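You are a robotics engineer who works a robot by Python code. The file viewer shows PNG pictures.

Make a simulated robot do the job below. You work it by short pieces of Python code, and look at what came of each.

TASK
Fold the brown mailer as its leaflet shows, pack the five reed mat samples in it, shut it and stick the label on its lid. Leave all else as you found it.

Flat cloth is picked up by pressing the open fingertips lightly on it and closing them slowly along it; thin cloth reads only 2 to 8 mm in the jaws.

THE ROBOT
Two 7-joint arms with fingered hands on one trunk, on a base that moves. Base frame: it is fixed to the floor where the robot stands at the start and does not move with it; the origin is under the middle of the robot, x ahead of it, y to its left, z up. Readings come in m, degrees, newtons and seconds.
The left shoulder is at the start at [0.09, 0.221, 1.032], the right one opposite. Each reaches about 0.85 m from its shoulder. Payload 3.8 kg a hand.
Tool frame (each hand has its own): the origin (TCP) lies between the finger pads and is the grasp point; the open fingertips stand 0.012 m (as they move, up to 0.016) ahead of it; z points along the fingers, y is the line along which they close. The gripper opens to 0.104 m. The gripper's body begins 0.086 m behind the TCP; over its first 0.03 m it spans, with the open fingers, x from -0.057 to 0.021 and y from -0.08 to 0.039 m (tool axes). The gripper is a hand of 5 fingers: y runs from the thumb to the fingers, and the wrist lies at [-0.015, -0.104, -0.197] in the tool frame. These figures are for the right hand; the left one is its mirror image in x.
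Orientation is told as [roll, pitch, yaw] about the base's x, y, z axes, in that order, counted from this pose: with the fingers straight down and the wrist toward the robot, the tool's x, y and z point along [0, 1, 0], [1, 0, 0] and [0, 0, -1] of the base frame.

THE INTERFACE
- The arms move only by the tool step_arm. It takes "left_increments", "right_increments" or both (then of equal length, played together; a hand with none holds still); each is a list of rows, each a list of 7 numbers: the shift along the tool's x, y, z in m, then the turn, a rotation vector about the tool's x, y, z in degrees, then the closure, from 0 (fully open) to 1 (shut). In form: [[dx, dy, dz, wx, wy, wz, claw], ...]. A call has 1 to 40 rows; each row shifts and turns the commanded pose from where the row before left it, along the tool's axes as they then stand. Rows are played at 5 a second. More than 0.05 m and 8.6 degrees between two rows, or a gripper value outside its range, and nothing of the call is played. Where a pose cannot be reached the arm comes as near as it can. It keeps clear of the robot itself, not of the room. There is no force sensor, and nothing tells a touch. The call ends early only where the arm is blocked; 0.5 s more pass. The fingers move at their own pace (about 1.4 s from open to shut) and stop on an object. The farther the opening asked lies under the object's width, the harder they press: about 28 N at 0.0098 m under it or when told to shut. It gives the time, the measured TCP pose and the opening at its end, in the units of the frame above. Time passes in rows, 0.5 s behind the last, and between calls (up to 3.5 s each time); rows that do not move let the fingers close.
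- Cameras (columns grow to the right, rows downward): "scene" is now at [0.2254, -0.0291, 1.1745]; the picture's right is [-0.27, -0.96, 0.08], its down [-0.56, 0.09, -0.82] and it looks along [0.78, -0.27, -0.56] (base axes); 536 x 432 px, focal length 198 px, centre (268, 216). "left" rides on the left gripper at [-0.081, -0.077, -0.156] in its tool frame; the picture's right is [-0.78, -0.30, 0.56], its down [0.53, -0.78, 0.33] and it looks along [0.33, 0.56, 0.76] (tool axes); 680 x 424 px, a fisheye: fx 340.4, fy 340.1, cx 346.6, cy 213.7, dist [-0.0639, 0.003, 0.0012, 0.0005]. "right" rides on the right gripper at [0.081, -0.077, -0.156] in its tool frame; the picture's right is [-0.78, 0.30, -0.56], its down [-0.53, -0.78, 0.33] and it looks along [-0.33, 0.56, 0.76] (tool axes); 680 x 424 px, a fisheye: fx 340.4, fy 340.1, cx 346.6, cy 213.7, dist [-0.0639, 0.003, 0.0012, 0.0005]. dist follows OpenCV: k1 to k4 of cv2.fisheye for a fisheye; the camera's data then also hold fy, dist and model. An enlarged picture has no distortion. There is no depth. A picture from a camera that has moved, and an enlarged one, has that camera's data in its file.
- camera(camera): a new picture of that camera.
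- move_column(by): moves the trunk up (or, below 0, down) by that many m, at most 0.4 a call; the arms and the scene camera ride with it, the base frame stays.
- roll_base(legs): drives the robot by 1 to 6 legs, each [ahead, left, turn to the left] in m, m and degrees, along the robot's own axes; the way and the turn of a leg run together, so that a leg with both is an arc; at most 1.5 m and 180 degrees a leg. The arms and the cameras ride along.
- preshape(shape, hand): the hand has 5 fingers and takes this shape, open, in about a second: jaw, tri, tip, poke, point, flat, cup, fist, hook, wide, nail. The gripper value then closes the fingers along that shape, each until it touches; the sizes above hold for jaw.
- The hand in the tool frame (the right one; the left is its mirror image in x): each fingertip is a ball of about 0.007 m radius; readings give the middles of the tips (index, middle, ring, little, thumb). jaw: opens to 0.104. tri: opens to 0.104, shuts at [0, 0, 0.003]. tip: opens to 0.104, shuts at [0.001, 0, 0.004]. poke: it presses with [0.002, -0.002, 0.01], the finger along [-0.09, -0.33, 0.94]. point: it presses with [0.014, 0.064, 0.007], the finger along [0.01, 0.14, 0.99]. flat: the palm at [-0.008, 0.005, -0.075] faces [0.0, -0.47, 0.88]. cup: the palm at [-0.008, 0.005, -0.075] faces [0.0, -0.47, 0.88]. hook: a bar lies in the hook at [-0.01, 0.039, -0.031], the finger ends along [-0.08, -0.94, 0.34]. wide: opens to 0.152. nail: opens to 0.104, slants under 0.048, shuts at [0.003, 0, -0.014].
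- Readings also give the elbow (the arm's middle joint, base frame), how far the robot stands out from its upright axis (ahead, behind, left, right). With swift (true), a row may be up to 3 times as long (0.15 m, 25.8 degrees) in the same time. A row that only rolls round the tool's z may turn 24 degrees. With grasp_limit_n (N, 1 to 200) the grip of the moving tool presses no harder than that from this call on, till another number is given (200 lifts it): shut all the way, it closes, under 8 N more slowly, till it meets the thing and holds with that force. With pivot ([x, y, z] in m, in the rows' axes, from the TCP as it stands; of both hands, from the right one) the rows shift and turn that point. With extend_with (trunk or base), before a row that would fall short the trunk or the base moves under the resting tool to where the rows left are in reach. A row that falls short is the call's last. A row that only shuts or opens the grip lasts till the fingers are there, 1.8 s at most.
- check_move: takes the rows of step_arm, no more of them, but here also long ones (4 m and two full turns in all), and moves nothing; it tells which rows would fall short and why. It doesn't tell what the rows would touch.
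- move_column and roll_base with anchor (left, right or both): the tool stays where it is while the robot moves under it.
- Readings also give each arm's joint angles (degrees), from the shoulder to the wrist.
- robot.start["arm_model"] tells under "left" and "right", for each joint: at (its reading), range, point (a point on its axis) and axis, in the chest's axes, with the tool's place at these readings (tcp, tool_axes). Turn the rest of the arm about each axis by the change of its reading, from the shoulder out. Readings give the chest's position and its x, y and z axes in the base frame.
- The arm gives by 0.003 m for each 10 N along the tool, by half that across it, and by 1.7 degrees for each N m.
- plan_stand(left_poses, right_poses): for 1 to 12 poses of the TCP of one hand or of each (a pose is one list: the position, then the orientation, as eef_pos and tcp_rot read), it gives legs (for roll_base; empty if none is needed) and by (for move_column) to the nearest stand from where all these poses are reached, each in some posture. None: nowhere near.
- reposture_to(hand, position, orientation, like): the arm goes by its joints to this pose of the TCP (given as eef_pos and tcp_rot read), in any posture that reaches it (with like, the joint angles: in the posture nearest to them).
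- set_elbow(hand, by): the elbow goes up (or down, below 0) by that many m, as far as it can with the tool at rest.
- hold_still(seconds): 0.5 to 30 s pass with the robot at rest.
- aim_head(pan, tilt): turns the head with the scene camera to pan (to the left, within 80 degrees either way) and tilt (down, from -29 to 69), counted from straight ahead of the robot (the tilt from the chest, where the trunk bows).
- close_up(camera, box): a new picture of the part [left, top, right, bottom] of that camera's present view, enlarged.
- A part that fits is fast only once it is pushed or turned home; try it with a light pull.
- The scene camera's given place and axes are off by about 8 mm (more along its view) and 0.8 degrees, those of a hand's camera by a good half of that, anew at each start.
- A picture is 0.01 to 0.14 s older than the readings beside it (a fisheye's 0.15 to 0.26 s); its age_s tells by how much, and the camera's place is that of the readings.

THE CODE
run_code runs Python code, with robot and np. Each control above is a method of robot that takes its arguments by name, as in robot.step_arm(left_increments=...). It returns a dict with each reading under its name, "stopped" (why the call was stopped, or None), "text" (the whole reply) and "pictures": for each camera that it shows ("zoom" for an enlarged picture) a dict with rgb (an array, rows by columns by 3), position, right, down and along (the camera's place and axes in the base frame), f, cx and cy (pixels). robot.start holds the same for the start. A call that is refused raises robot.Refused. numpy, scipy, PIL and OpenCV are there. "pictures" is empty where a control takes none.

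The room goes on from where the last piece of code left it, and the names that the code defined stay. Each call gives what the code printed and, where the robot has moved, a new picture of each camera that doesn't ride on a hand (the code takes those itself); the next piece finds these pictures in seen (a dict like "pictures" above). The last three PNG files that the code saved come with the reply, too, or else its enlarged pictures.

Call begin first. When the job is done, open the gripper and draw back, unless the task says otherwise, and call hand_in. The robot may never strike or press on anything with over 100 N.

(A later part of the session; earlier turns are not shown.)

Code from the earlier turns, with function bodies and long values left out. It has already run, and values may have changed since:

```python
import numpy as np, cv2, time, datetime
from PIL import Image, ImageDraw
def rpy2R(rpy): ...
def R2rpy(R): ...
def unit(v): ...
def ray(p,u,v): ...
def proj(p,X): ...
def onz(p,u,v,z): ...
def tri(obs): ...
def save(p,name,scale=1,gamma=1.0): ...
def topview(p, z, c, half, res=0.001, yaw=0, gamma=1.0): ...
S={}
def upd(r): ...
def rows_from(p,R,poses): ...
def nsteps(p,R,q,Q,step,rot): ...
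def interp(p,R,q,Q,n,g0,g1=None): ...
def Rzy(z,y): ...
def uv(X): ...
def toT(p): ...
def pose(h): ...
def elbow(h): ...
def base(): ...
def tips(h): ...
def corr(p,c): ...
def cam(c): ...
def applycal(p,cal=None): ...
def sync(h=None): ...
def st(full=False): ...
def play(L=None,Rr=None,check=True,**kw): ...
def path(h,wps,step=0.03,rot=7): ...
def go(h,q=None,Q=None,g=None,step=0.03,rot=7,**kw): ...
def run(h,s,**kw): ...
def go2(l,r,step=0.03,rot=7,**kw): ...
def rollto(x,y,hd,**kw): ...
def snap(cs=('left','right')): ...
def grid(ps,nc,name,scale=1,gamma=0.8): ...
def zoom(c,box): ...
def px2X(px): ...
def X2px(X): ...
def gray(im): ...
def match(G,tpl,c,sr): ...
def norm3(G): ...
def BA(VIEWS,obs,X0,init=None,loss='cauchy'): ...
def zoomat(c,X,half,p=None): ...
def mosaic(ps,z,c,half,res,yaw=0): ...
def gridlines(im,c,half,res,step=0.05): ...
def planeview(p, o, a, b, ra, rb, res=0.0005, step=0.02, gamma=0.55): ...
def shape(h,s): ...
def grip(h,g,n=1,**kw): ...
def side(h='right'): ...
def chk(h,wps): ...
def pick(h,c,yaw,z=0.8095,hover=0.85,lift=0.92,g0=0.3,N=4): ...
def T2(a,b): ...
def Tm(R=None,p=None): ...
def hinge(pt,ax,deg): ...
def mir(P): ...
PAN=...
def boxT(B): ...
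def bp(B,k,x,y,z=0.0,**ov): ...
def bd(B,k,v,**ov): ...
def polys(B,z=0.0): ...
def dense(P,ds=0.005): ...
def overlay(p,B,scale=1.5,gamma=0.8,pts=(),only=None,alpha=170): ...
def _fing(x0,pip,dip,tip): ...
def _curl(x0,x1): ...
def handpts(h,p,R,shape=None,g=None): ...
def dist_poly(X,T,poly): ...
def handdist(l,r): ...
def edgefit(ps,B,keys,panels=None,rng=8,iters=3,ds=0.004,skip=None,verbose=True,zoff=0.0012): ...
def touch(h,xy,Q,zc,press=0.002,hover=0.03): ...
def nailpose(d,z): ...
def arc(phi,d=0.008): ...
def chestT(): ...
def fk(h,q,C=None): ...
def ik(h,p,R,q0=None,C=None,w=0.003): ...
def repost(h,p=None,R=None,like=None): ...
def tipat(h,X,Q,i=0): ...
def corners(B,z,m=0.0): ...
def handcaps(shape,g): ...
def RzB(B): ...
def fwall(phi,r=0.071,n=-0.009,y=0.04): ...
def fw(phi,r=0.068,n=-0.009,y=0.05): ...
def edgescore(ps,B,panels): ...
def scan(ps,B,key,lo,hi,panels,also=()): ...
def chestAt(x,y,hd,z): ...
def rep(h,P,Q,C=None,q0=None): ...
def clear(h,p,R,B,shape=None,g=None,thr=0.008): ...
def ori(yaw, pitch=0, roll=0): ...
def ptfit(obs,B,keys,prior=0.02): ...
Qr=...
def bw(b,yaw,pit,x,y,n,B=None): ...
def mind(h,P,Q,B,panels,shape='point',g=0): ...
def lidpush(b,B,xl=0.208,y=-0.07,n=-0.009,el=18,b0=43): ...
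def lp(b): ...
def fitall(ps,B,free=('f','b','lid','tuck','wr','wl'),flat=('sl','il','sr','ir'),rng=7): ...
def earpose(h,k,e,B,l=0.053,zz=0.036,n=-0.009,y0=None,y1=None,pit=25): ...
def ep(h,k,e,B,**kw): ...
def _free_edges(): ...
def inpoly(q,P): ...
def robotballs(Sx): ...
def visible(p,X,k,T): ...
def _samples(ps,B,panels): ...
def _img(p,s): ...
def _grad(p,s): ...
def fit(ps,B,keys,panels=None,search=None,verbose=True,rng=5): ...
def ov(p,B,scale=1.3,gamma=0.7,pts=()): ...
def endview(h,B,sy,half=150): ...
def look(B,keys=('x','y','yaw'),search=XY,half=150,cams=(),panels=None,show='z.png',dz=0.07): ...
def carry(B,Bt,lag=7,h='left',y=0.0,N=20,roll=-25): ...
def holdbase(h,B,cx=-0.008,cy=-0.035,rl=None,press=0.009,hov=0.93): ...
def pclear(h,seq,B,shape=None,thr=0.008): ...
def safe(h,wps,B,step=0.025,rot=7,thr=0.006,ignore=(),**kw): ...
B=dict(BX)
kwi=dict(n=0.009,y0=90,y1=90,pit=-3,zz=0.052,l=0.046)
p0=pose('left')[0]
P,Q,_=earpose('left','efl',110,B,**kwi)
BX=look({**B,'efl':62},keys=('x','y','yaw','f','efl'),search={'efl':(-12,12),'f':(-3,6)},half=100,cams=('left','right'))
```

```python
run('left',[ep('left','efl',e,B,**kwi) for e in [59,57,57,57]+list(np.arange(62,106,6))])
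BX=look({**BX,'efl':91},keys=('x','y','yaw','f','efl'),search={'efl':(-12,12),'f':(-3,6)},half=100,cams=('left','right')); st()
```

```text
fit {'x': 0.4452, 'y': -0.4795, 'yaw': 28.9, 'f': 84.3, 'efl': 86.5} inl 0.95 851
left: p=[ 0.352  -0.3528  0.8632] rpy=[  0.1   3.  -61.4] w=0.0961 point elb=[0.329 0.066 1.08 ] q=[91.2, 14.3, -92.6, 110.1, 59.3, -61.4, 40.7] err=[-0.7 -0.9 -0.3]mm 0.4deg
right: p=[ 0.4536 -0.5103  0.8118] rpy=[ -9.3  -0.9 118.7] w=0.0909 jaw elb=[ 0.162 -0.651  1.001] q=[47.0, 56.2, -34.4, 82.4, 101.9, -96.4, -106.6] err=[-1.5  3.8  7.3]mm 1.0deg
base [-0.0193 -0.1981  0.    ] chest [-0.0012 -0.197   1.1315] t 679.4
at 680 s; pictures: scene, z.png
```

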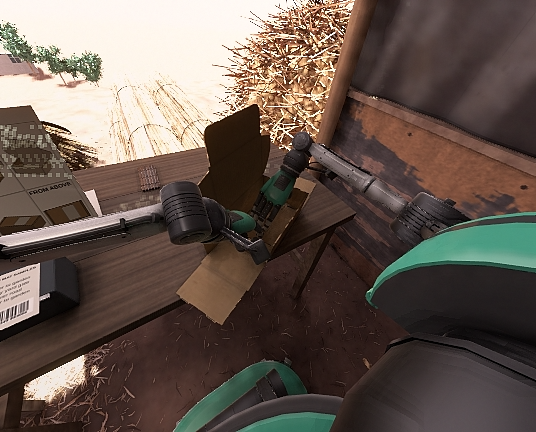

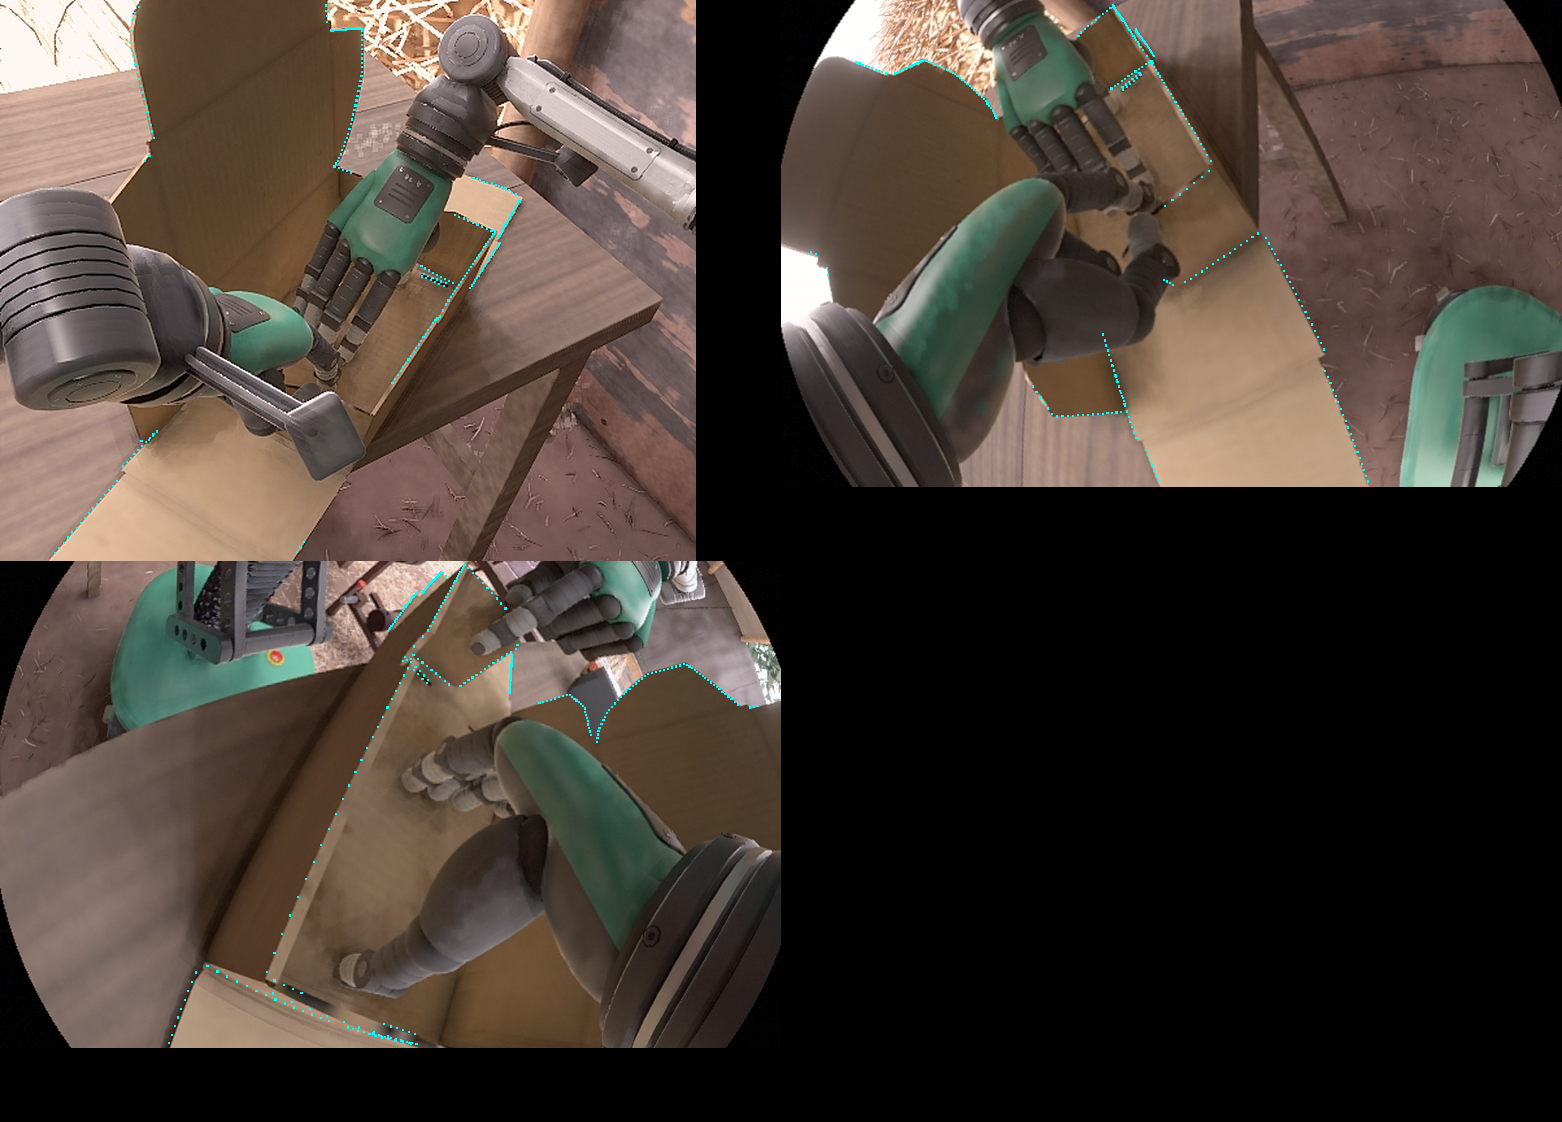

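```python
B=dict(BX)
go('left',pose('left')[0]+[0,0,0.045],step=0.015)
for y0,y1,pit in((108,80,25),(100,80,25),(100,80,18),(108,75,20)):
    print(y0,y1,pit)
    for e in(-18,0,30,60,90,120,135):
        P,Q,Bq=earpose('left','ebl',e,B,y0=y0,y1=y1,pit=pit); print('  ',e,clear('left',P,Q,Bq,'point',0,0.015))
```

```text
108 80 25
   -18 {}
   0 {'ebl': (-1, (-14, 65, -14))}
   30 {'ebl': (0, (-14, 64, 0))}
   60 {'ebl': (0, (-14, 64, 0))}
   90 {'ebl': (0, (-14, 64, 0))}
   120 {'wl': (5, (44, 28, -80)), 'ebl': (0, (-14, 64, 0))}
   135 {'b': (13, (28, 30, -32)), 'wl': (-2, (44, 28, -80)), 'ebl': (0, (-14, 64, 0))}
100 80 25
   -18 {'ebl': (15, (-14, 65, -14))}
   0 {'ebl': (-1, (-14, 65, -14))}
   30 {'ebl': (0, (-14, 64, 0))}
   60 {'ebl': (0, (-14, 64, 0))}
   90 {'ebl': (0, (-14, 64, 0))}
   120 {'wl': (6, (44, 28, -80)), 'ebl': (0, (-14, 64, 0))}
   135 {'b': (13, (28, 30, -32)), 'wl': (-2, (44, 28, -80)), 'ebl': (0, (-14, 64, 0))}
100 80 18
   -18 {'ebl': (14, (-14, 65, -14))}
   0 {'ebl': (-2, (-14, 65, -14))}
   30 {'ebl': (0, (-14, 64, 0))}
   60 {'ebl': (0, (-14, 64, 0))}
   90 {'wl': (11, (44, 28, -80)), 'ebl': (0, (-14, 64, 0))}
   120 {'wl': (-2, (44, 28, -80)), 'ebl': (0, (-14, 64, 0))}
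   135 {'b': (11, (46, 30, -32)), 'wl': (-8, (44, 28, -80)), 'ebl': (0, (-14, 64, 0))}
108 75 20
   -18 {'ebl': (15, (-14, 65, -14))}
   0 {'ebl': (-1, (-14, 65, -14))}
   30 {'ebl': (0, (-14, 64, 0))}
   60 {'ebl': (0, (-14, 64, 0))}
   90 {'ebl': (0, (-14, 64, 0))}
   120 {'wl': (5, (44, 28, -80)), 'ebl': (0, (-14, 64, 0))}
   135 {'wl': (0, (44, 28, -80)), 'ebl': (0, (-14, 64, 0))}
at 683 s; pictures: scene
```

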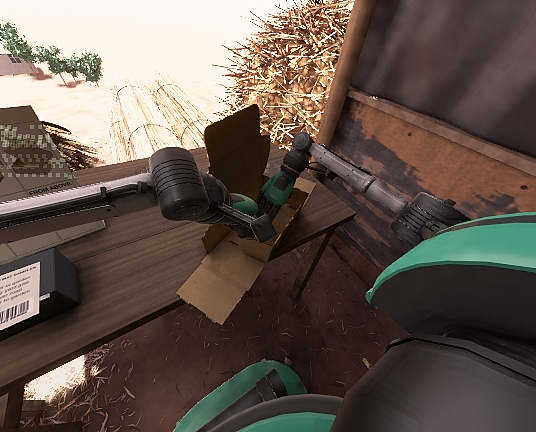

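```python
kwb=dict(y0=106,y1=74,pit=25)
P,Q,_=earpose('left','ebl',-20,B,**kwb)
safe('left',[([0.34,-0.27,0.90],ori(-65,10)),([0.39,-0.2,0.85],ori(-75,20)),(P+bd(B,'base',[0.003,0.04,0.01]),Q),(P,Q)],B,thr=0.005)
sync('left'); go('left',P,Q); st()
print(pclear('left',[ep('left','ebl',e,B,**kwb) for e in np.arange(-14,135,5.7)],{**B,'ebl':140}))
run('left',[ep('left','ebl',e,B,**kwb) for e in np.arange(-14,101,5.7)])
BX=look({**B,'ebl':99},keys=('x','y','yaw','b','lid','ebl','efl','wl'),search={'ebl':(-15,10),'b':(-3,8)},half=100,cams=('left','right')); st()
```

```text
clear {}
left: p=[ 0.4559 -0.2314  0.808 ] rpy=[  0.1 -25.1 -77. ] w=0.0961 point elb=[0.251 0.205 1.028] q=[75.1, 44.4, -90.5, 101.7, 113.3, -21.4, -50.5] err=[-0.3  0.7  0.7]mm 0.2deg
right: p=[ 0.4535 -0.5103  0.8118] rpy=[ -9.3  -0.9 118.8] w=0.0909 jaw elb=[ 0.162 -0.651  1.001] q=[47.0, 56.2, -34.4, 82.3, 101.9, -96.5, -106.7] err=[-1.7  3.8  7.3]mm 1.0deg
base [-0.0193 -0.1981  0.    ] chest [-0.0014 -0.1969  1.1318] t 689.3
{'wl': (7, (44, 28, -80), 26), 'ebl': (6, (-14, 64, 0), 26)}
fit {'x': 0.4453, 'y': -0.4798, 'yaw': 29.0, 'b': 92.2, 'lid': -0.7, 'ebl': 100.1, 'efl': 81.8, 'wl': -3.1} inl 0.97 972
left: p=[ 0.3859 -0.3147  0.8171] rpy=[ -0.4 -25.2 -53. ] w=0.0961 point elb=[0.208 0.155 0.923] q=[47.4, 32.2, -73.2, 121.1, 12.6, -44.0, 38.0] err=[0.5 1.8 0.4]mm 0.5deg
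right: p=[ 0.4534 -0.5102  0.8119] rpy=[ -9.3  -0.9 118.8] w=0.0909 jaw elb=[ 0.165 -0.653  0.996] q=[47.0, 56.2, -34.4, 82.4, 101.9, -96.5, -106.7] err=[-1.7  3.9  7.4]mm 1.0deg
base [-0.0193 -0.1981  0.    ] chest [-0.0014 -0.1968  1.1314] t 694.3
at 695 s; pictures: scene, z.png
```

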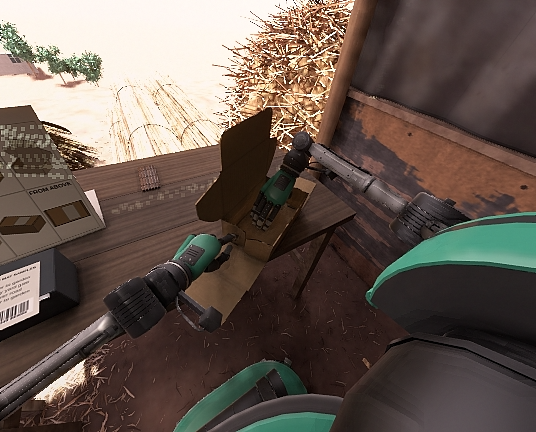

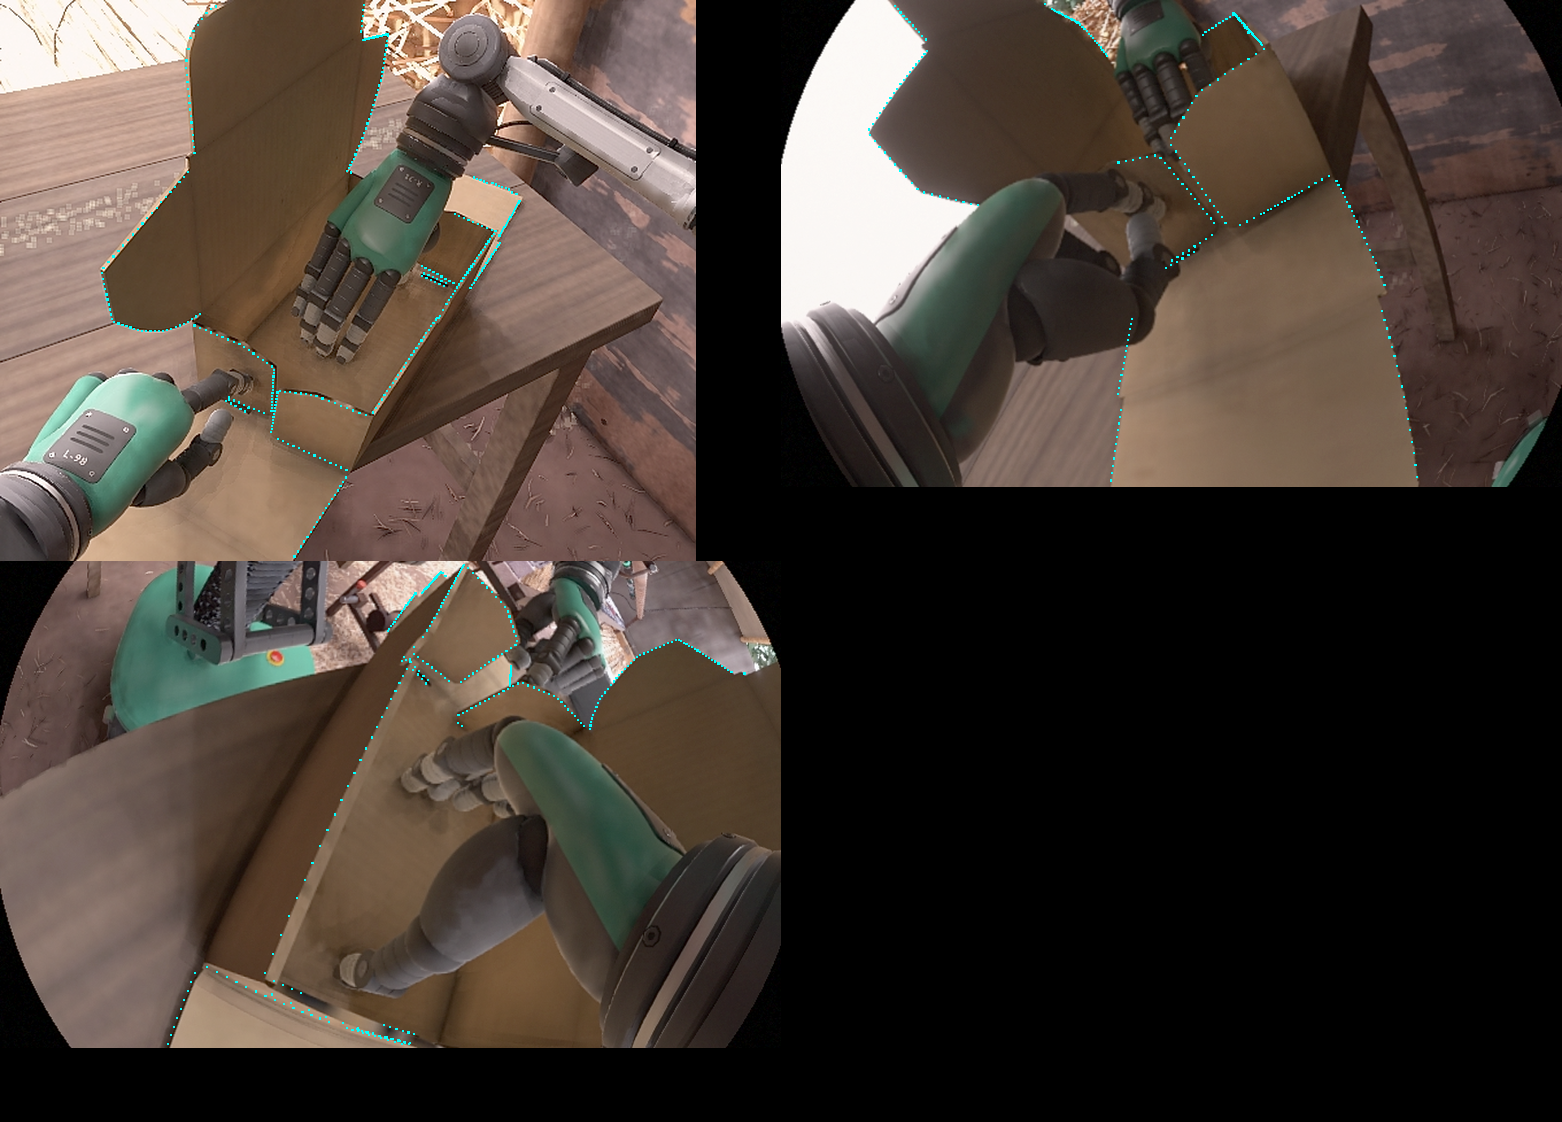

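```python
B=dict(BX); kwb=dict(y0=106,y1=66,pit=28); sync('left')
print(pclear('left',[ep('left','ebl',e,B,**kwb) for e in np.arange(100,136,5)],{**B,'ebl':140}))
run('left',[ep('left','ebl',e,B,**kwb) for e in [101,102,106,110,114,118,120]])
B1=look({**B,'ebl':120},keys=('x','y','yaw','b','lid','ebl','efl','wl'),search={'ebl':(-10,10),'b':(-8,3)},half=100,cams=('left','right'),show=None)
run('left',[ep('left','ebl',e,B,**kwb) for e in np.arange(114,60,-6)])
BX=look({**B1,'ebl':80},keys=('x','y','yaw','b','lid','ebl','efl','wl'),search={'ebl':(-15,15),'b':(-8,3)},half=100,cams=('left','right')); st()
```

```text
{'efl': (1, (-19, 22, -31), 7), 'ebl': (5, (-14, 64, 0), 7)}
fit {'x': 0.4452, 'y': -0.4799, 'yaw': 29.0, 'b': 87.2, 'lid': -0.5, 'ebl': 120.9, 'efl': 81.4, 'wl': -2.9} inl 0.95 888
fit {'x': 0.4451, 'y': -0.4798, 'yaw': 29.0, 'b': 86.9, 'lid': -0.7, 'ebl': 88.8, 'efl': 82.3, 'wl': -2.9} inl 0.95 1019
left: p=[ 0.3787 -0.2873  0.8072] rpy=[  0.2 -27.8 -57.8] w=0.0961 point elb=[0.194 0.192 0.938] q=[47.8, 40.3, -75.3, 123.2, 14.1, -33.7, 36.2] err=[0.5 1.5 1.3]mm 0.4deg
right: p=[ 0.4535 -0.5103  0.8118] rpy=[ -9.3  -0.9 118.8] w=0.0906 jaw elb=[ 0.165 -0.653  0.996] q=[47.1, 56.3, -34.3, 82.5, 102.0, -96.6, -106.6] err=[-1.7  3.8  7.3]mm 1.0deg
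base [-0.0193 -0.1981  0.    ] chest [-0.0004 -0.1957  1.1293] t 703.8
at 705 s; pictures: scene, z.png
```

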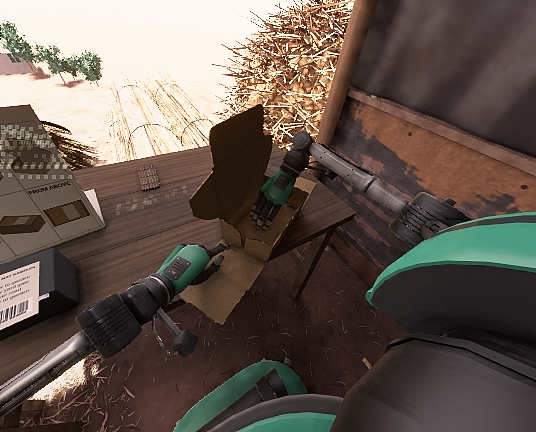

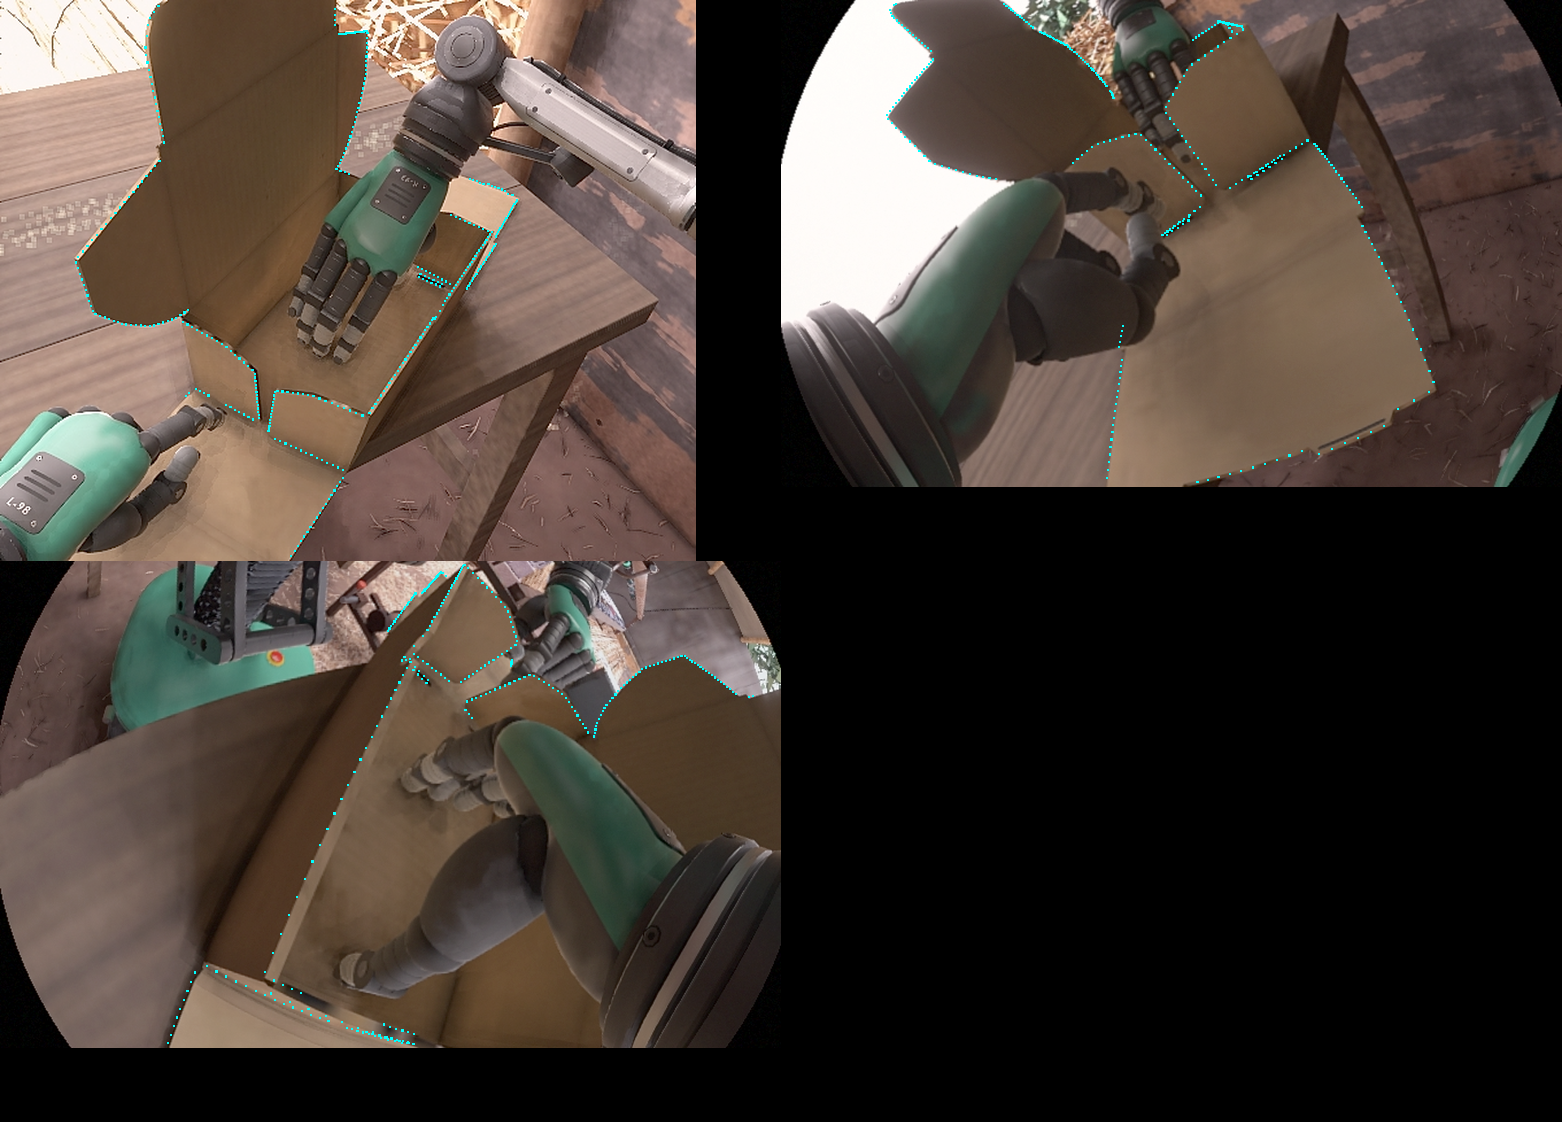

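```python
B=dict(BX); kwf=dict(y0=90,y1=95,pit=22)
safe('left',[ep('left','efl',62,B,**kwf)],B,thr=0.004); sync('left')
sq=[ep('left','efl',e,B,**kwf) for e in list(np.arange(66,119,6))+[119,120,120]]
print(pclear('left',sq,{**B,'efl':140}))
run('left',sq+[ep('left','efl',e,B,**kwf) for e in np.arange(114,55,-7)])
BX=look({**B,'efl':88},keys=('x','y','yaw','f','b','ebl','efl'),search={'efl':(-10,10)},half=100,cams=('left',)); st()
```

```text
clear {}
{}
fit {'x': 0.4454, 'y': -0.4798, 'yaw': 29.0, 'f': 84.0, 'b': 86.9, 'ebl': 89.1, 'efl': 84.6} inl 0.96 733
left: p=[ 0.3299 -0.3074  0.8161] rpy=[  0.2 -21.9 -63.1] w=0.0003 point elb=[0.216 0.176 0.947] q=[53.5, 37.4, -80.4, 127.7, 20.9, -42.6, 33.7] err=[-0.2 -0.5 -1.4]mm 0.3deg
right: p=[ 0.4541 -0.5111  0.8117] rpy=[ -9.6  -0.5 118.8] w=0.0894 jaw elb=[ 0.163 -0.654  1.   ] q=[46.8, 56.4, -34.3, 82.8, 101.7, -96.1, -106.7] err=[-1.   3.   7.2]mm 0.8deg
base [-0.0193 -0.1981  0.    ] chest [-0.0011 -0.1969  1.1307] t 712.8
at 713 s; pictures: scene, z.png
```

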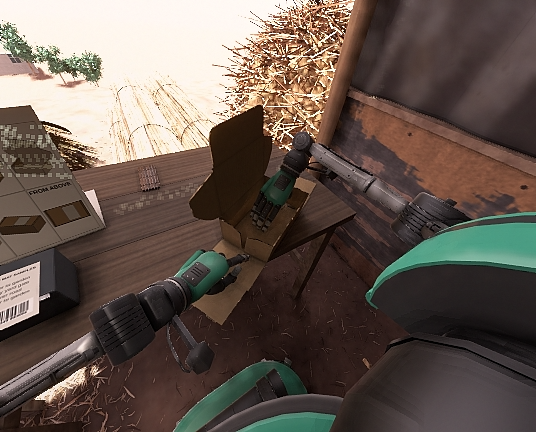

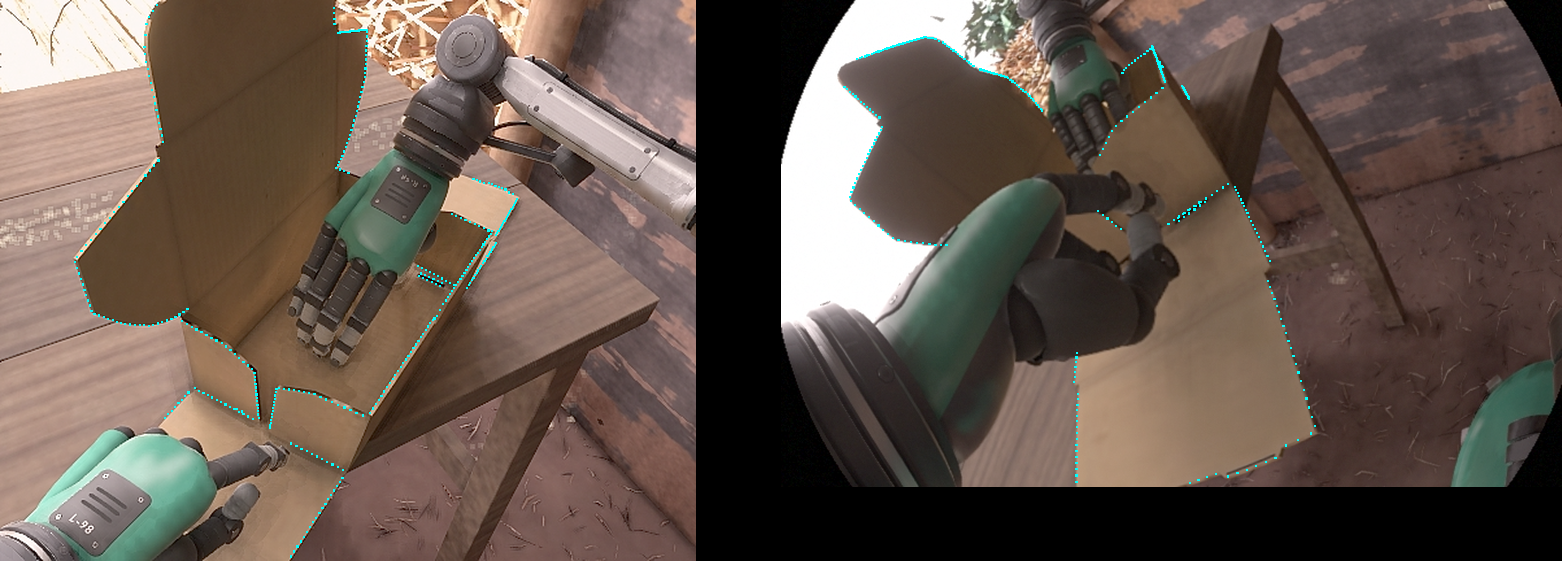

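```python
B=dict(BX)
safe('left',[(bp(B,'base',-0.025,0.25,0.05),ori(B['yaw']-90,25))],B)
shape('left','jaw'); sync('left'); FT={}
for g in(0.0,0.2,0.3,0.4,0.5,0.6,0.7,0.8,0.9,1.0):
    grip('left',g); upd(robot.hold_still(seconds=0.5)); FT[g]=np.array(S['left_fingertips']); print(g,S['left_grip_width'],np.round(FT[g]*1000).astype(int).tolist())
grip('left',0.4)
for pit,yb,zb in((45,0.285,-0.036),(40,0.29,-0.034),(35,0.29,-0.03),(45,0.33,-0.036)):
    rep('left',bp(B,'base',-0.025,yb,zb),ori(B['yaw']-90,pit),q0=S['left_joint angles'])
st()
```

```text
clear {}
0.0 0.096 [[-6, 59, 3], [11, 60, 5], [27, 60, 0], [42, 53, -18], [0, -61, 1]]
0.2 0.0827 [[-6, 49, 4], [11, 49, 4], [27, 50, -1], [42, 48, -14], [0, -50, 3]]
0.3 0.0727 [[-5, 43, 4], [11, 44, 4], [28, 44, 0], [42, 44, -14], [1, -44, 3]]
0.4 0.0629 [[-6, 38, 4], [10, 39, 4], [27, 39, 0], [43, 43, -12], [0, -38, 3]]
0.5 0.0515 [[-6, 34, 4], [11, 33, 4], [27, 34, 1], [43, 35, -12], [0, -33, 2]]
0.6 0.0415 [[-6, 28, 4], [11, 28, 4], [26, 29, 1], [43, 31, -12], [0, -29, 3]]
0.7 0.0327 [[-6, 23, 4], [11, 23, 4], [27, 24, 0], [43, 25, -12], [0, -24, 3]]
0.8 0.02 [[-7, 17, 4], [12, 17, 5], [28, 17, 0], [43, 20, -12], [0, -18, 3]]
0.9 0.0103 [[-6, 12, 5], [11, 13, 4], [27, 13, 0], [42, 14, -12], [-1, -13, 3]]
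1.0 0.0 [[-9, 2, 4], [11, 3, 3], [27, 4, 0], [41, 6, -12], [2, 2, -1]]
left [ 0.285 -0.243  0.766] [ 43  55 -96 125 -85 -24 121]  0.0 elb [0.14 0.25 0.96] wr [ 0.2  -0.05  0.83]
left [ 0.283 -0.238  0.768] [  7  51 -56 129  -5  -7  29]  0.0 elb [0.05 0.23 0.92] wr [ 0.2  -0.05  0.85]
left [ 0.283 -0.238  0.772] [ 17  54 -65 132  -8 -15  38]  0.0 elb [0.08 0.24 0.93] wr [ 0.2  -0.06  0.87]
left [ 0.264 -0.203  0.766] [  44   64 -100  129  -98  -27  132]  0.0 elb [0.12 0.27 0.99] wr [ 0.17 -0.01  0.83]
left: p=[ 0.3019 -0.2732  0.8499] rpy=[  0.2 -24.9 -61.4] w=0.063 jaw elb=[0.189 0.216 0.956] q=[49.4, 46.3, -77.3, 139.8, 16.0, -44.1, 37.3] err=[-0.1  0.2  0.1]mm 0.1deg
right: p=[ 0.4547 -0.5106  0.8121] rpy=[ -9.1  -0.8 118.9] w=0.0904 jaw elb=[ 0.165 -0.653  0.997] q=[47.3, 56.0, -34.6, 82.2, 101.7, -96.7, -106.6] err=[-0.4  3.6  7.6]mm 0.8deg
base [-0.0193 -0.1981  0.    ] chest [-0.0011 -0.1965  1.1307] t 736.0
at 736 s; pictures: scene
```

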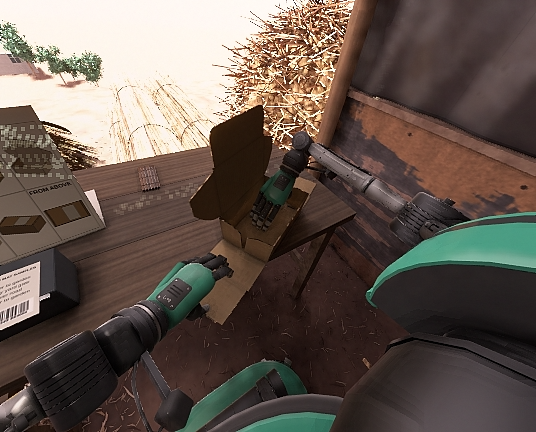

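```python
import matplotlib; matplotlib.use('Agg'); import matplotlib.pyplot as plt
def sideB(B,sy,s,a1,a2):
    c='l' if sy>0 else 'r'; return {**B,'s'+c:s,'t'+c:a1,'i'+c:a2}
def sidepose(B,sy,s,a1,a2,l,pit,g,xb=-0.022,dn=0.0,h=None):
    h=h or ('left' if sy>0 else 'right'); c='l' if sy>0 else 'r'; Bq=sideB(B,sy,s,a1,a2)
    Q=ori(B['yaw']-90*sy,pit); tip=np.array([0,0.0595-0.053*g,0.004])
    n=bd(Bq,'i'+c,[0,0,-1]); P=bp(Bq,'i'+c,xb,sy*(0.206+l),-0.0088)-Q@tip
    T=boxT(Bq)['i'+c]
    for it in range(30):
        X,r,L=handpts(h,P,Q,'jaw',g); m=L[:,1]>0.0
        Lc=(X-T[:3,3])@T[:3,:3]; d=dist_poly(X,T,PAN['i'+c][3]); d=np.where(Lc[:,2]>0,np.where(d-np.abs(Lc[:,2])<1e-6,-d,d),d)-r-0.0013
        dm=d[m].min()
        if abs(dm)<1e-4: break
        P=P-n*dm*0.8
    return P+n*dn,Q,g,Bq
def thumbgap(B,sy,P,Q,g,h=None):
    t=P+Q@np.array([0,-(0.0602-0.053*g),0.003]); T=boxT(B)['base']; L=(t-T[:3,3])@T[:3,:3]; return sy*L[1]-0.117-0.0088,L[2]
def drawside(B,sy,items,name,other=None):
    h='left' if sy>0 else 'right'; c='l' if sy>0 else 'r'; n=len(items); nc=4; nr=(n+3)//4
    fig,ax=plt.subplots(nr,nc,figsize=(16,3.3*nr)); T=boxT(B)['base']; tb=lambda X:(X-T[:3,3])@T[:3,:3]
    for a,(P,Q,g,Bq) in zip(ax.flat,items):
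        pts=[bp(Bq,'base',0,-0.05*sy),bp(Bq,'base',0,0.117*sy),bp(Bq,'s'+c,0,0.199*sy),bp(Bq,'t'+c,0,0.206*sy),bp(Bq,'i'+c,0,0.289*sy)]
        L=tb(np.array(pts)); a.plot(L[:,1]*sy,L[:,2],'brown',lw=2); a.plot([0.113,0.113],[0.003,0.08],'orange')
        for hh,pp,col in((h,(P,Q,'jaw',g),'b'),)+(((other[0],other[1:],'g'),) if other else ()):
            X,r,_=handpts(hh,*pp); L=tb(X)
            for (x,y,z),rr in zip(L,r): a.add_patch(plt.Circle((y*sy,z),rr,color=col,alpha=0.06,lw=0))
        a.set_xlim(-0.05,0.36); a.set_ylim(-0.08,0.24); a.set_aspect('equal'); a.grid(alpha=.3); a.set_title(str((Bq['s'+c],Bq['t'+c],Bq['i'+c],round(g,2))))
    plt.tight_layout(); plt.savefig(name,dpi=100); plt.close()
KEY=[(0,0,0,0.058,33,0.8),(20,8,7,0.056,33,0.8),(40,17,15,0.054,33,0.8),(65,17,15,0.052,33,0.6),(90,17,15,0.052,33,0.4),(90,30,28,0.052,33,0.4),(90,40,37,0.052,32,0.4),(90,60,38,0.052,27,0.41),(90,80,38,0.052,17,0.48),(90,90,50,0.052,8,0.58),(90,90,70,0.052,2,0.72),(90,90,90,0.052,0,0.89)]
items=[sidepose(B,1,*k) for k in KEY]
Qr=ori(B['yaw']+90,0,-9); Pr=bp(B,'base',-0.008,-0.06); Pr[2]=0.812
for k,(P,Q,g,Bq) in zip(KEY,items): print(k,np.round(thumbgap(B,1,P,Q,g),4),clear('left',P,Q,Bq,'jaw',g,0.01),round(handdist((P,Q,'jaw',g),(Pr,Qr,'jaw',0.45)),3))
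drawside(B,1,items,'z.png',('right',Pr,Qr,'jaw',0.45))
```

```text
Traceback (most recent call last):
  File "code125", line 1, in <module>
    import matplotlib; matplotlib.use('Agg'); import matplotlib.pyplot as plt
    ^^^^^^^^^^^^^^^^^
ModuleNotFoundError: No module named 'matplotlib'
at 736 s; pictures: none, as the robot has not moved
```

```python
def sideB(B,sy,s,a1,a2):
    c='l' if sy>0 else 'r'; return {**B,'s'+c:s,'t'+c:a1,'i'+c:a2}
def sidepose(B,sy,s,a1,a2,l,pit,g,xb=-0.022,dn=0.0,h=None):
    h=h or ('left' if sy>0 else 'right'); c='l' if sy>0 else 'r'; Bq=sideB(B,sy,s,a1,a2)
    Q=ori(B['yaw']-90*sy,pit); tip=np.array([0,0.0595-0.053*g,0.004])
    n=bd(Bq,'i'+c,[0,0,-1]); P=bp(Bq,'i'+c,xb,sy*(0.206+l),-0.02)-Q@tip
    T=boxT(Bq)['i'+c]
    for it in range(30):
        X,r,L=handpts(h,P,Q,'jaw',g); m=(L[:,1]>0.0)&(L[:,2]>-0.06)
        Lc=(X-T[:3,3])@T[:3,:3]; d=dist_poly(X,T,PAN['i'+c][3]); d=np.where(Lc[:,2]>0,np.where(d-np.abs(Lc[:,2])<1e-6,-d,d),d)-r-0.0013
        dm=d[m].min()
        if abs(dm)<1e-4: break
        P=P-n*dm*0.8
    return P+n*dn,Q,g,Bq
def thumbgap(B,sy,P,Q,g,h=None):
    t=P+Q@np.array([0,-(0.0602-0.053*g),0.003]); T=boxT(B)['base']; L=(t-T[:3,3])@T[:3,:3]; return sy*L[1]-0.117-0.0088,L[2]
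def draw2d(items,name,ax=(1,2),sg=1,xr=(-0.05,0.36),zr=(-0.08,0.24),nc=4,k=1000,only=None):
    """items: (Bq,[(h,P,Q,shape,g),...],title); view in the box frame"""
    ims=[]
    for Bq,hands,title in items:
        T=boxT(Bq)['base']; W=int((xr[1]-xr[0])*k);H=int((zr[1]-zr[0])*k); im=Image.new('RGB',(W,H),'white'); dr=ImageDraw.Draw(im,'RGBA')
        def f(X):
            L=(np.atleast_2d(X)-T[:3,3])@T[:3,:3]; return np.c_[(sg*L[:,ax[0]]-xr[0])*k,(zr[1]-L[:,ax[1]])*k]
        for hd,col in zip(hands,((0,0,255,25),(0,160,0,25))):
            X,r,_=handpts(*hd)
            for (u,v),rr in zip(f(X),r*k): dr.ellipse([u-rr,v-rr,u+rr,v+rr],fill=col)
        for kk,P in polys(Bq).items():
            if only and kk not in only: continue
            u=f(P); dr.line([tuple(x) for x in np.vstack([u,u[:1]])],fill=(150,70,0,255),width=2)
        dr.text((4,4),str(title),fill=(0,0,0,255)); dr.rectangle([0,0,W-1,H-1],outline=(0,0,0,80)); ims.append(np.array(im))
    grid(ims,nc,name,1,1)
KEY=[(0,0,0,0.058,33,0.8),(20,8,7,0.056,33,0.8),(40,17,15,0.054,33,0.8),(65,17,15,0.052,33,0.6),(90,17,15,0.052,33,0.4),(90,30,28,0.052,33,0.4),(90,40,37,0.052,32,0.4),(90,60,38,0.052,27,0.41),(90,80,38,0.052,17,0.48),(90,90,50,0.052,8,0.58),(90,90,70,0.052,2,0.72),(90,90,90,0.052,0,0.89)]
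items=[sidepose(B,1,*k) for k in KEY]
Qr=ori(B['yaw']+90,0,-9); Pr=bp(B,'base',-0.008,-0.06); Pr[2]=0.812
for k,(P,Q,g,Bq) in zip(KEY,items): print(k,np.round(thumbgap(B,1,P,Q,g),4),clear('left',P,Q,Bq,'jaw',g,0.01),round(handdist((P,Q,'jaw',g),(Pr,Qr,'jaw',0.45)),3))
draw2d([(Bq,[('left',P,Q,'jaw',g),('right',Pr,Qr,'jaw',0.45)],k) for k,(P,Q,g,Bq) in zip(KEY,items)],'z.png',only=('base','sl','tl','il','efl'))
```

```text
(0, 0, 0, 0.058, 33, 0.8) [ 0.168  -0.0898] {'il': (-4, (46, 30, -72)), 'table': (9, (43, 18, -13))} 0.268
(20, 8, 7, 0.056, 33, 0.8) [0.1754 0.0092] {'il': (0, (10, 39, -32))} 0.264
(40, 17, 15, 0.054, 33, 0.8) [0.1215 0.0862] {'il': (0, (10, 32, -19))} 0.219
(65, 17, 15, 0.052, 33, 0.6) [0.0765 0.1042] {'il': (0, (11, 27, 4))} 0.17
(90, 17, 15, 0.052, 33, 0.4) [0.0343 0.0961] {'il': (0, (11, 38, 4))} 0.114
(90, 30, 28, 0.052, 33, 0.4) [0.0137 0.0819] {'il': (0, (11, 38, 4))} 0.09
(90, 40, 37, 0.052, 32, 0.4) [0.0042 0.0678] {'efl': (3, (0, -39, 3)), 'sl': (4, (0, -39, 3)), 'tl': (10, (0, -39, -3)), 'il': (0, (11, 38, 4))} 0.076
(90, 60, 38, 0.052, 27, 0.41) [0.0008 0.0536] {'efl': (0, (0, -38, 3)), 'sl': (1, (0, -38, 3)), 'tl': (10, (0, -37, -21)), 'il': (0, (11, 37, 4))} 0.063
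(90, 80, 38, 0.052, 17, 0.48) [0.0002 0.0478] {'efl': (-1, (0, -35, 3)), 'sl': (0, (0, -35, 3)), 'tl': (8, (0, -35, -27)), 'il': (0, (11, 34, 4))} 0.057
(90, 90, 50, 0.052, 8, 0.58) [0.0014 0.041 ] {'efl': (1, (0, -29, 3)), 'sl': (2, (0, -29, 3)), 'tl': (8, (0, -32, -33)), 'il': (0, (11, 28, 4))} 0.059
(90, 90, 70, 0.052, 2, 0.72) [0.001  0.0358] {'efl': (0, (0, -22, 3)), 'sl': (1, (0, -22, 3)), 'tl': (8, (0, -32, -51)), 'il': (0, (11, 21, 4))} 0.062
(90, 90, 90, 0.052, 0, 0.89) [0.0002 0.031 ] {'ebl': (5, (28, 12, 0)), 'efl': (0, (0, -13, 3)), 'sl': (0, (0, -13, 3)), 'il': (0, (11, 12, 4))} 0.071
at 736 s; pictures: z.png
```

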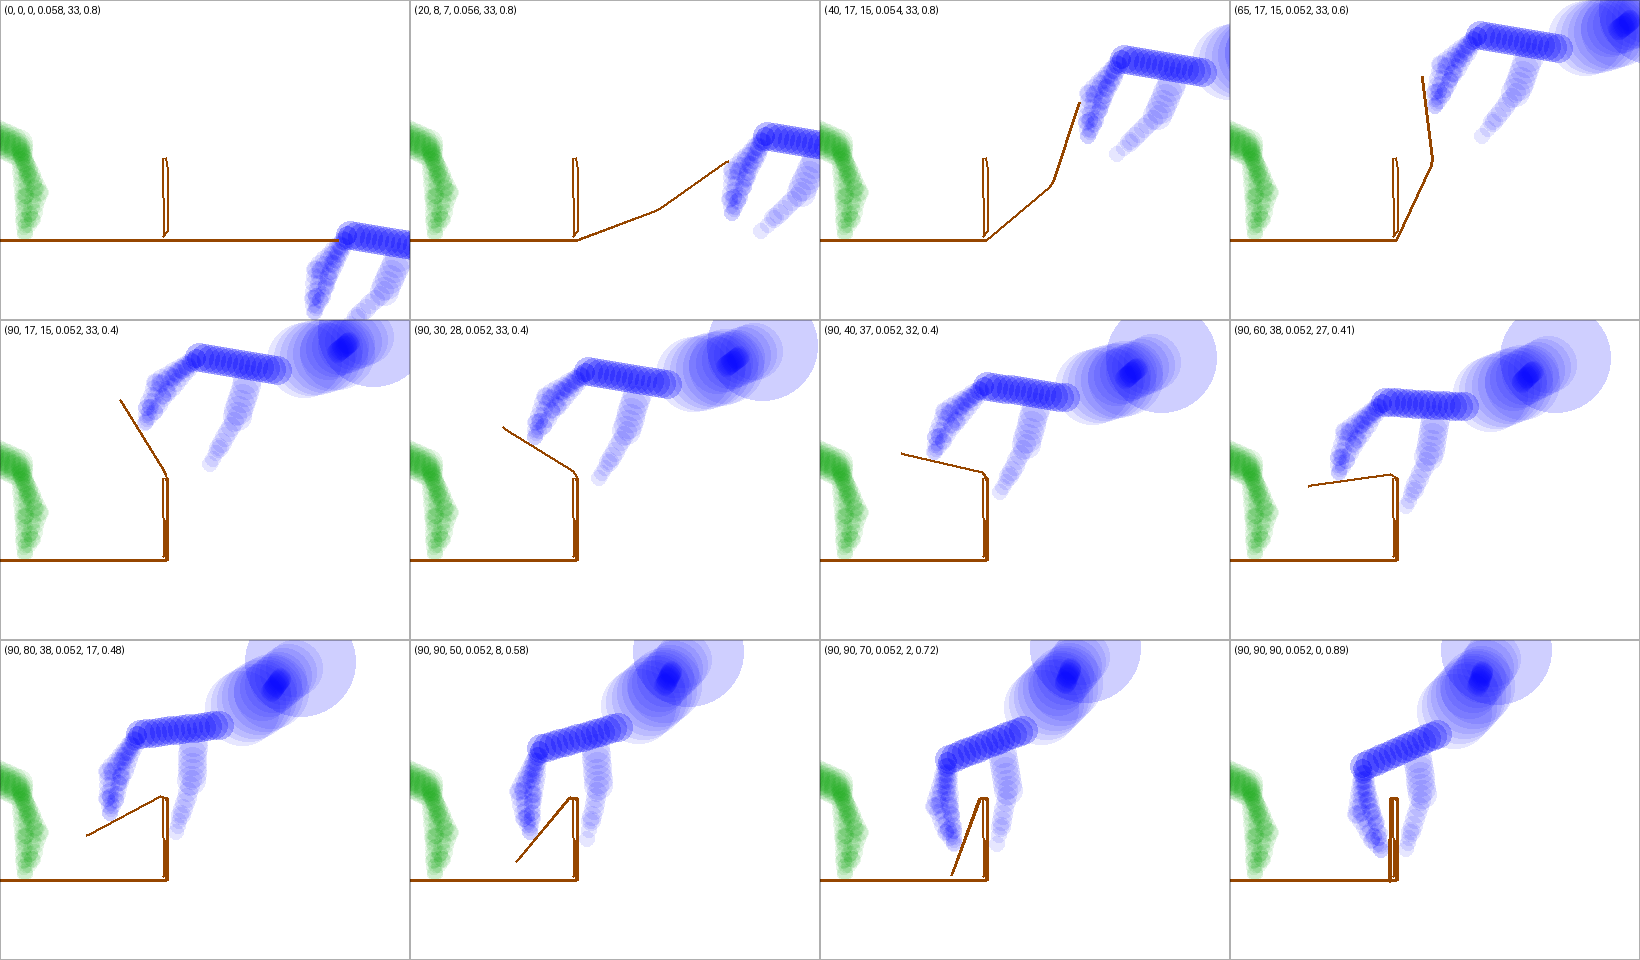

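```python
def sidepose(B,sy,s,a1,a2,l,pit,g,xb=-0.022,dn=0.0,h=None,shp='jaw'):
    h=h or ('left' if sy>0 else 'right'); c='l' if sy>0 else 'r'; Bq=sideB(B,sy,s,a1,a2)
    Q=ori(B['yaw']-90*sy,pit); tip=np.array([0,0.0595-0.053*g,0.004]) if shp=='jaw' else np.array([0,0.1,-0.013])
    n=bd(Bq,'i'+c,[0,0,-1]); P=bp(Bq,'i'+c,xb,sy*(0.206+l),-0.03)-Q@tip
    T=boxT(Bq)['i'+c]
    for it in range(30):
        X,r,L=handpts(h,P,Q,shp,g); m=(L[:,1]>0.0)&(L[:,2]>-0.06)
        Lc=(X-T[:3,3])@T[:3,:3]; d=dist_poly(X,T,PAN['i'+c][3]); d=np.where(Lc[:,2]>0,np.where(d-np.abs(Lc[:,2])<1e-6,-d,d),d)-r-0.0013
        dm=d[m].min()
        if abs(dm)<1e-4: break
        P=P-n*dm*0.8
    return P+n*dn,Q,g,Bq
KEY1=[(0,0,0,0.056,35,0),(10,4,3,0.055,35,0),(20,8,7,0.054,35,0),(40,17,15,0.053,33,0),(55,17,15,0.052,30,0),(75,17,15,0.052,28,0),(90,17,15,0.052,25,0),(90,30,28,0.052,20,0),(90,42,37,0.052,15,0),(90,62,38,0.052,10,0),(90,75,38,0.054,5,0)]
items=[sidepose(B,1,*k,xb=-0.027,shp='flat') for k in KEY1]
for k,(P,Q,g,Bq) in zip(KEY1,items): print(k,clear('left',P,Q,Bq,'flat',g,0.012),round(handdist((P,Q,'flat',g),(Pr,Qr,'jaw',0.45)),3)); rep('left',P,Q,q0=S['left_joint angles'])
draw2d([(Bq,[('left',P,Q,'flat',g),('right',Pr,Qr,'jaw',0.45)],k) for k,(P,Q,g,Bq) in zip(KEY1,items)],'z.png',only=('base','sl','tl','il','efl'))
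```

```text
(0, 0, 0, 0.056, 35, 0) {'il': (0, (10, 83, -36))} 0.264
left [ 0.259 -0.199  0.716] [ -1  54 -52 125  -2  -2  23]  0.0 elb [0.02 0.25 0.94] wr [ 0.18 -0.02  0.82]
(10, 4, 3, 0.055, 35, 0) {'il': (0, (10, 91, -26))} 0.256
left [ 0.26  -0.2    0.756] [  1  59 -53 133  -7  -7  32]  0.0 elb [0.03 0.26 0.95] wr [ 0.18 -0.02  0.86]
(20, 8, 7, 0.054, 35, 0) {'il': (0, (10, 100, -13))} 0.244
left [ 0.265 -0.209  0.789] [ 10  61 -59 138 -10 -13  40]  0.0 elb [0.06 0.27 0.96] wr [ 0.18 -0.03  0.89]
(40, 17, 15, 0.053, 33, 0) {'il': (0, (10, 100, -13))} 0.211
left [ 0.284 -0.243  0.842] [ 35  57 -73 143   0 -28  42]  0.0 elb [0.13 0.25 0.96] wr [ 0.2  -0.07  0.95]
(55, 17, 15, 0.052, 30, 0) {'il': (0, (10, 100, -13))} 0.188
left [ 0.297 -0.267  0.866] [ 45  50 -75 143  11 -39  40]  0.0 elb [0.17 0.23 0.96] wr [ 0.22 -0.09  0.98]
(75, 17, 15, 0.052, 28, 0) {'il': (0, (10, 100, -13))} 0.149
left [ 0.318 -0.306  0.882] [ 52  39 -75 137  17 -47  38]  0.0 elb [0.21 0.19 0.95] wr [ 0.24 -0.14  1.01]
(90, 17, 15, 0.052, 25, 0) {'il': (0, (10, 100, -13))} 0.114
left [ 0.335 -0.335  0.885] [ 57  31 -76 130  22 -52  37]  0.0 elb [0.24 0.15 0.95] wr [ 0.26 -0.17  1.02]
(90, 30, 28, 0.052, 20, 0) {'il': (0, (10, 100, -13))} 0.09
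left [ 0.343 -0.35   0.878] [ 60  25 -76 125  28 -56  36]  0.0 elb [0.26 0.12 0.96] wr [ 0.28 -0.2   1.03]
(90, 42, 37, 0.052, 15, 0) {'il': (0, (10, 100, -13))} 0.075
left [ 0.346 -0.356  0.869] [ 63  22 -77 121  32 -61  34]  0.0 elb [0.27 0.1  0.96] wr [ 0.29 -0.22  1.03]
(90, 62, 38, 0.052, 10, 0) {'tl': (10, (55, 66, -28)), 'il': (0, (10, 100, -13))} 0.063
left [ 0.347 -0.358  0.856] [ 64  19 -77 118  36 -64  33]  0.0 elb [0.28 0.09 0.96] wr [ 0.29 -0.23  1.03]
(90, 75, 38, 0.054, 5, 0) {'tl': (10, (55, 64, -34)), 'il': (0, (55, 66, -28))} 0.056
left [ 0.347 -0.358  0.853] [ 66  16 -77 115  40 -68  32]  0.0 elb [0.28 0.08 0.97] wr [ 0.3  -0.24  1.04]
at 736 s; pictures: z.png
```

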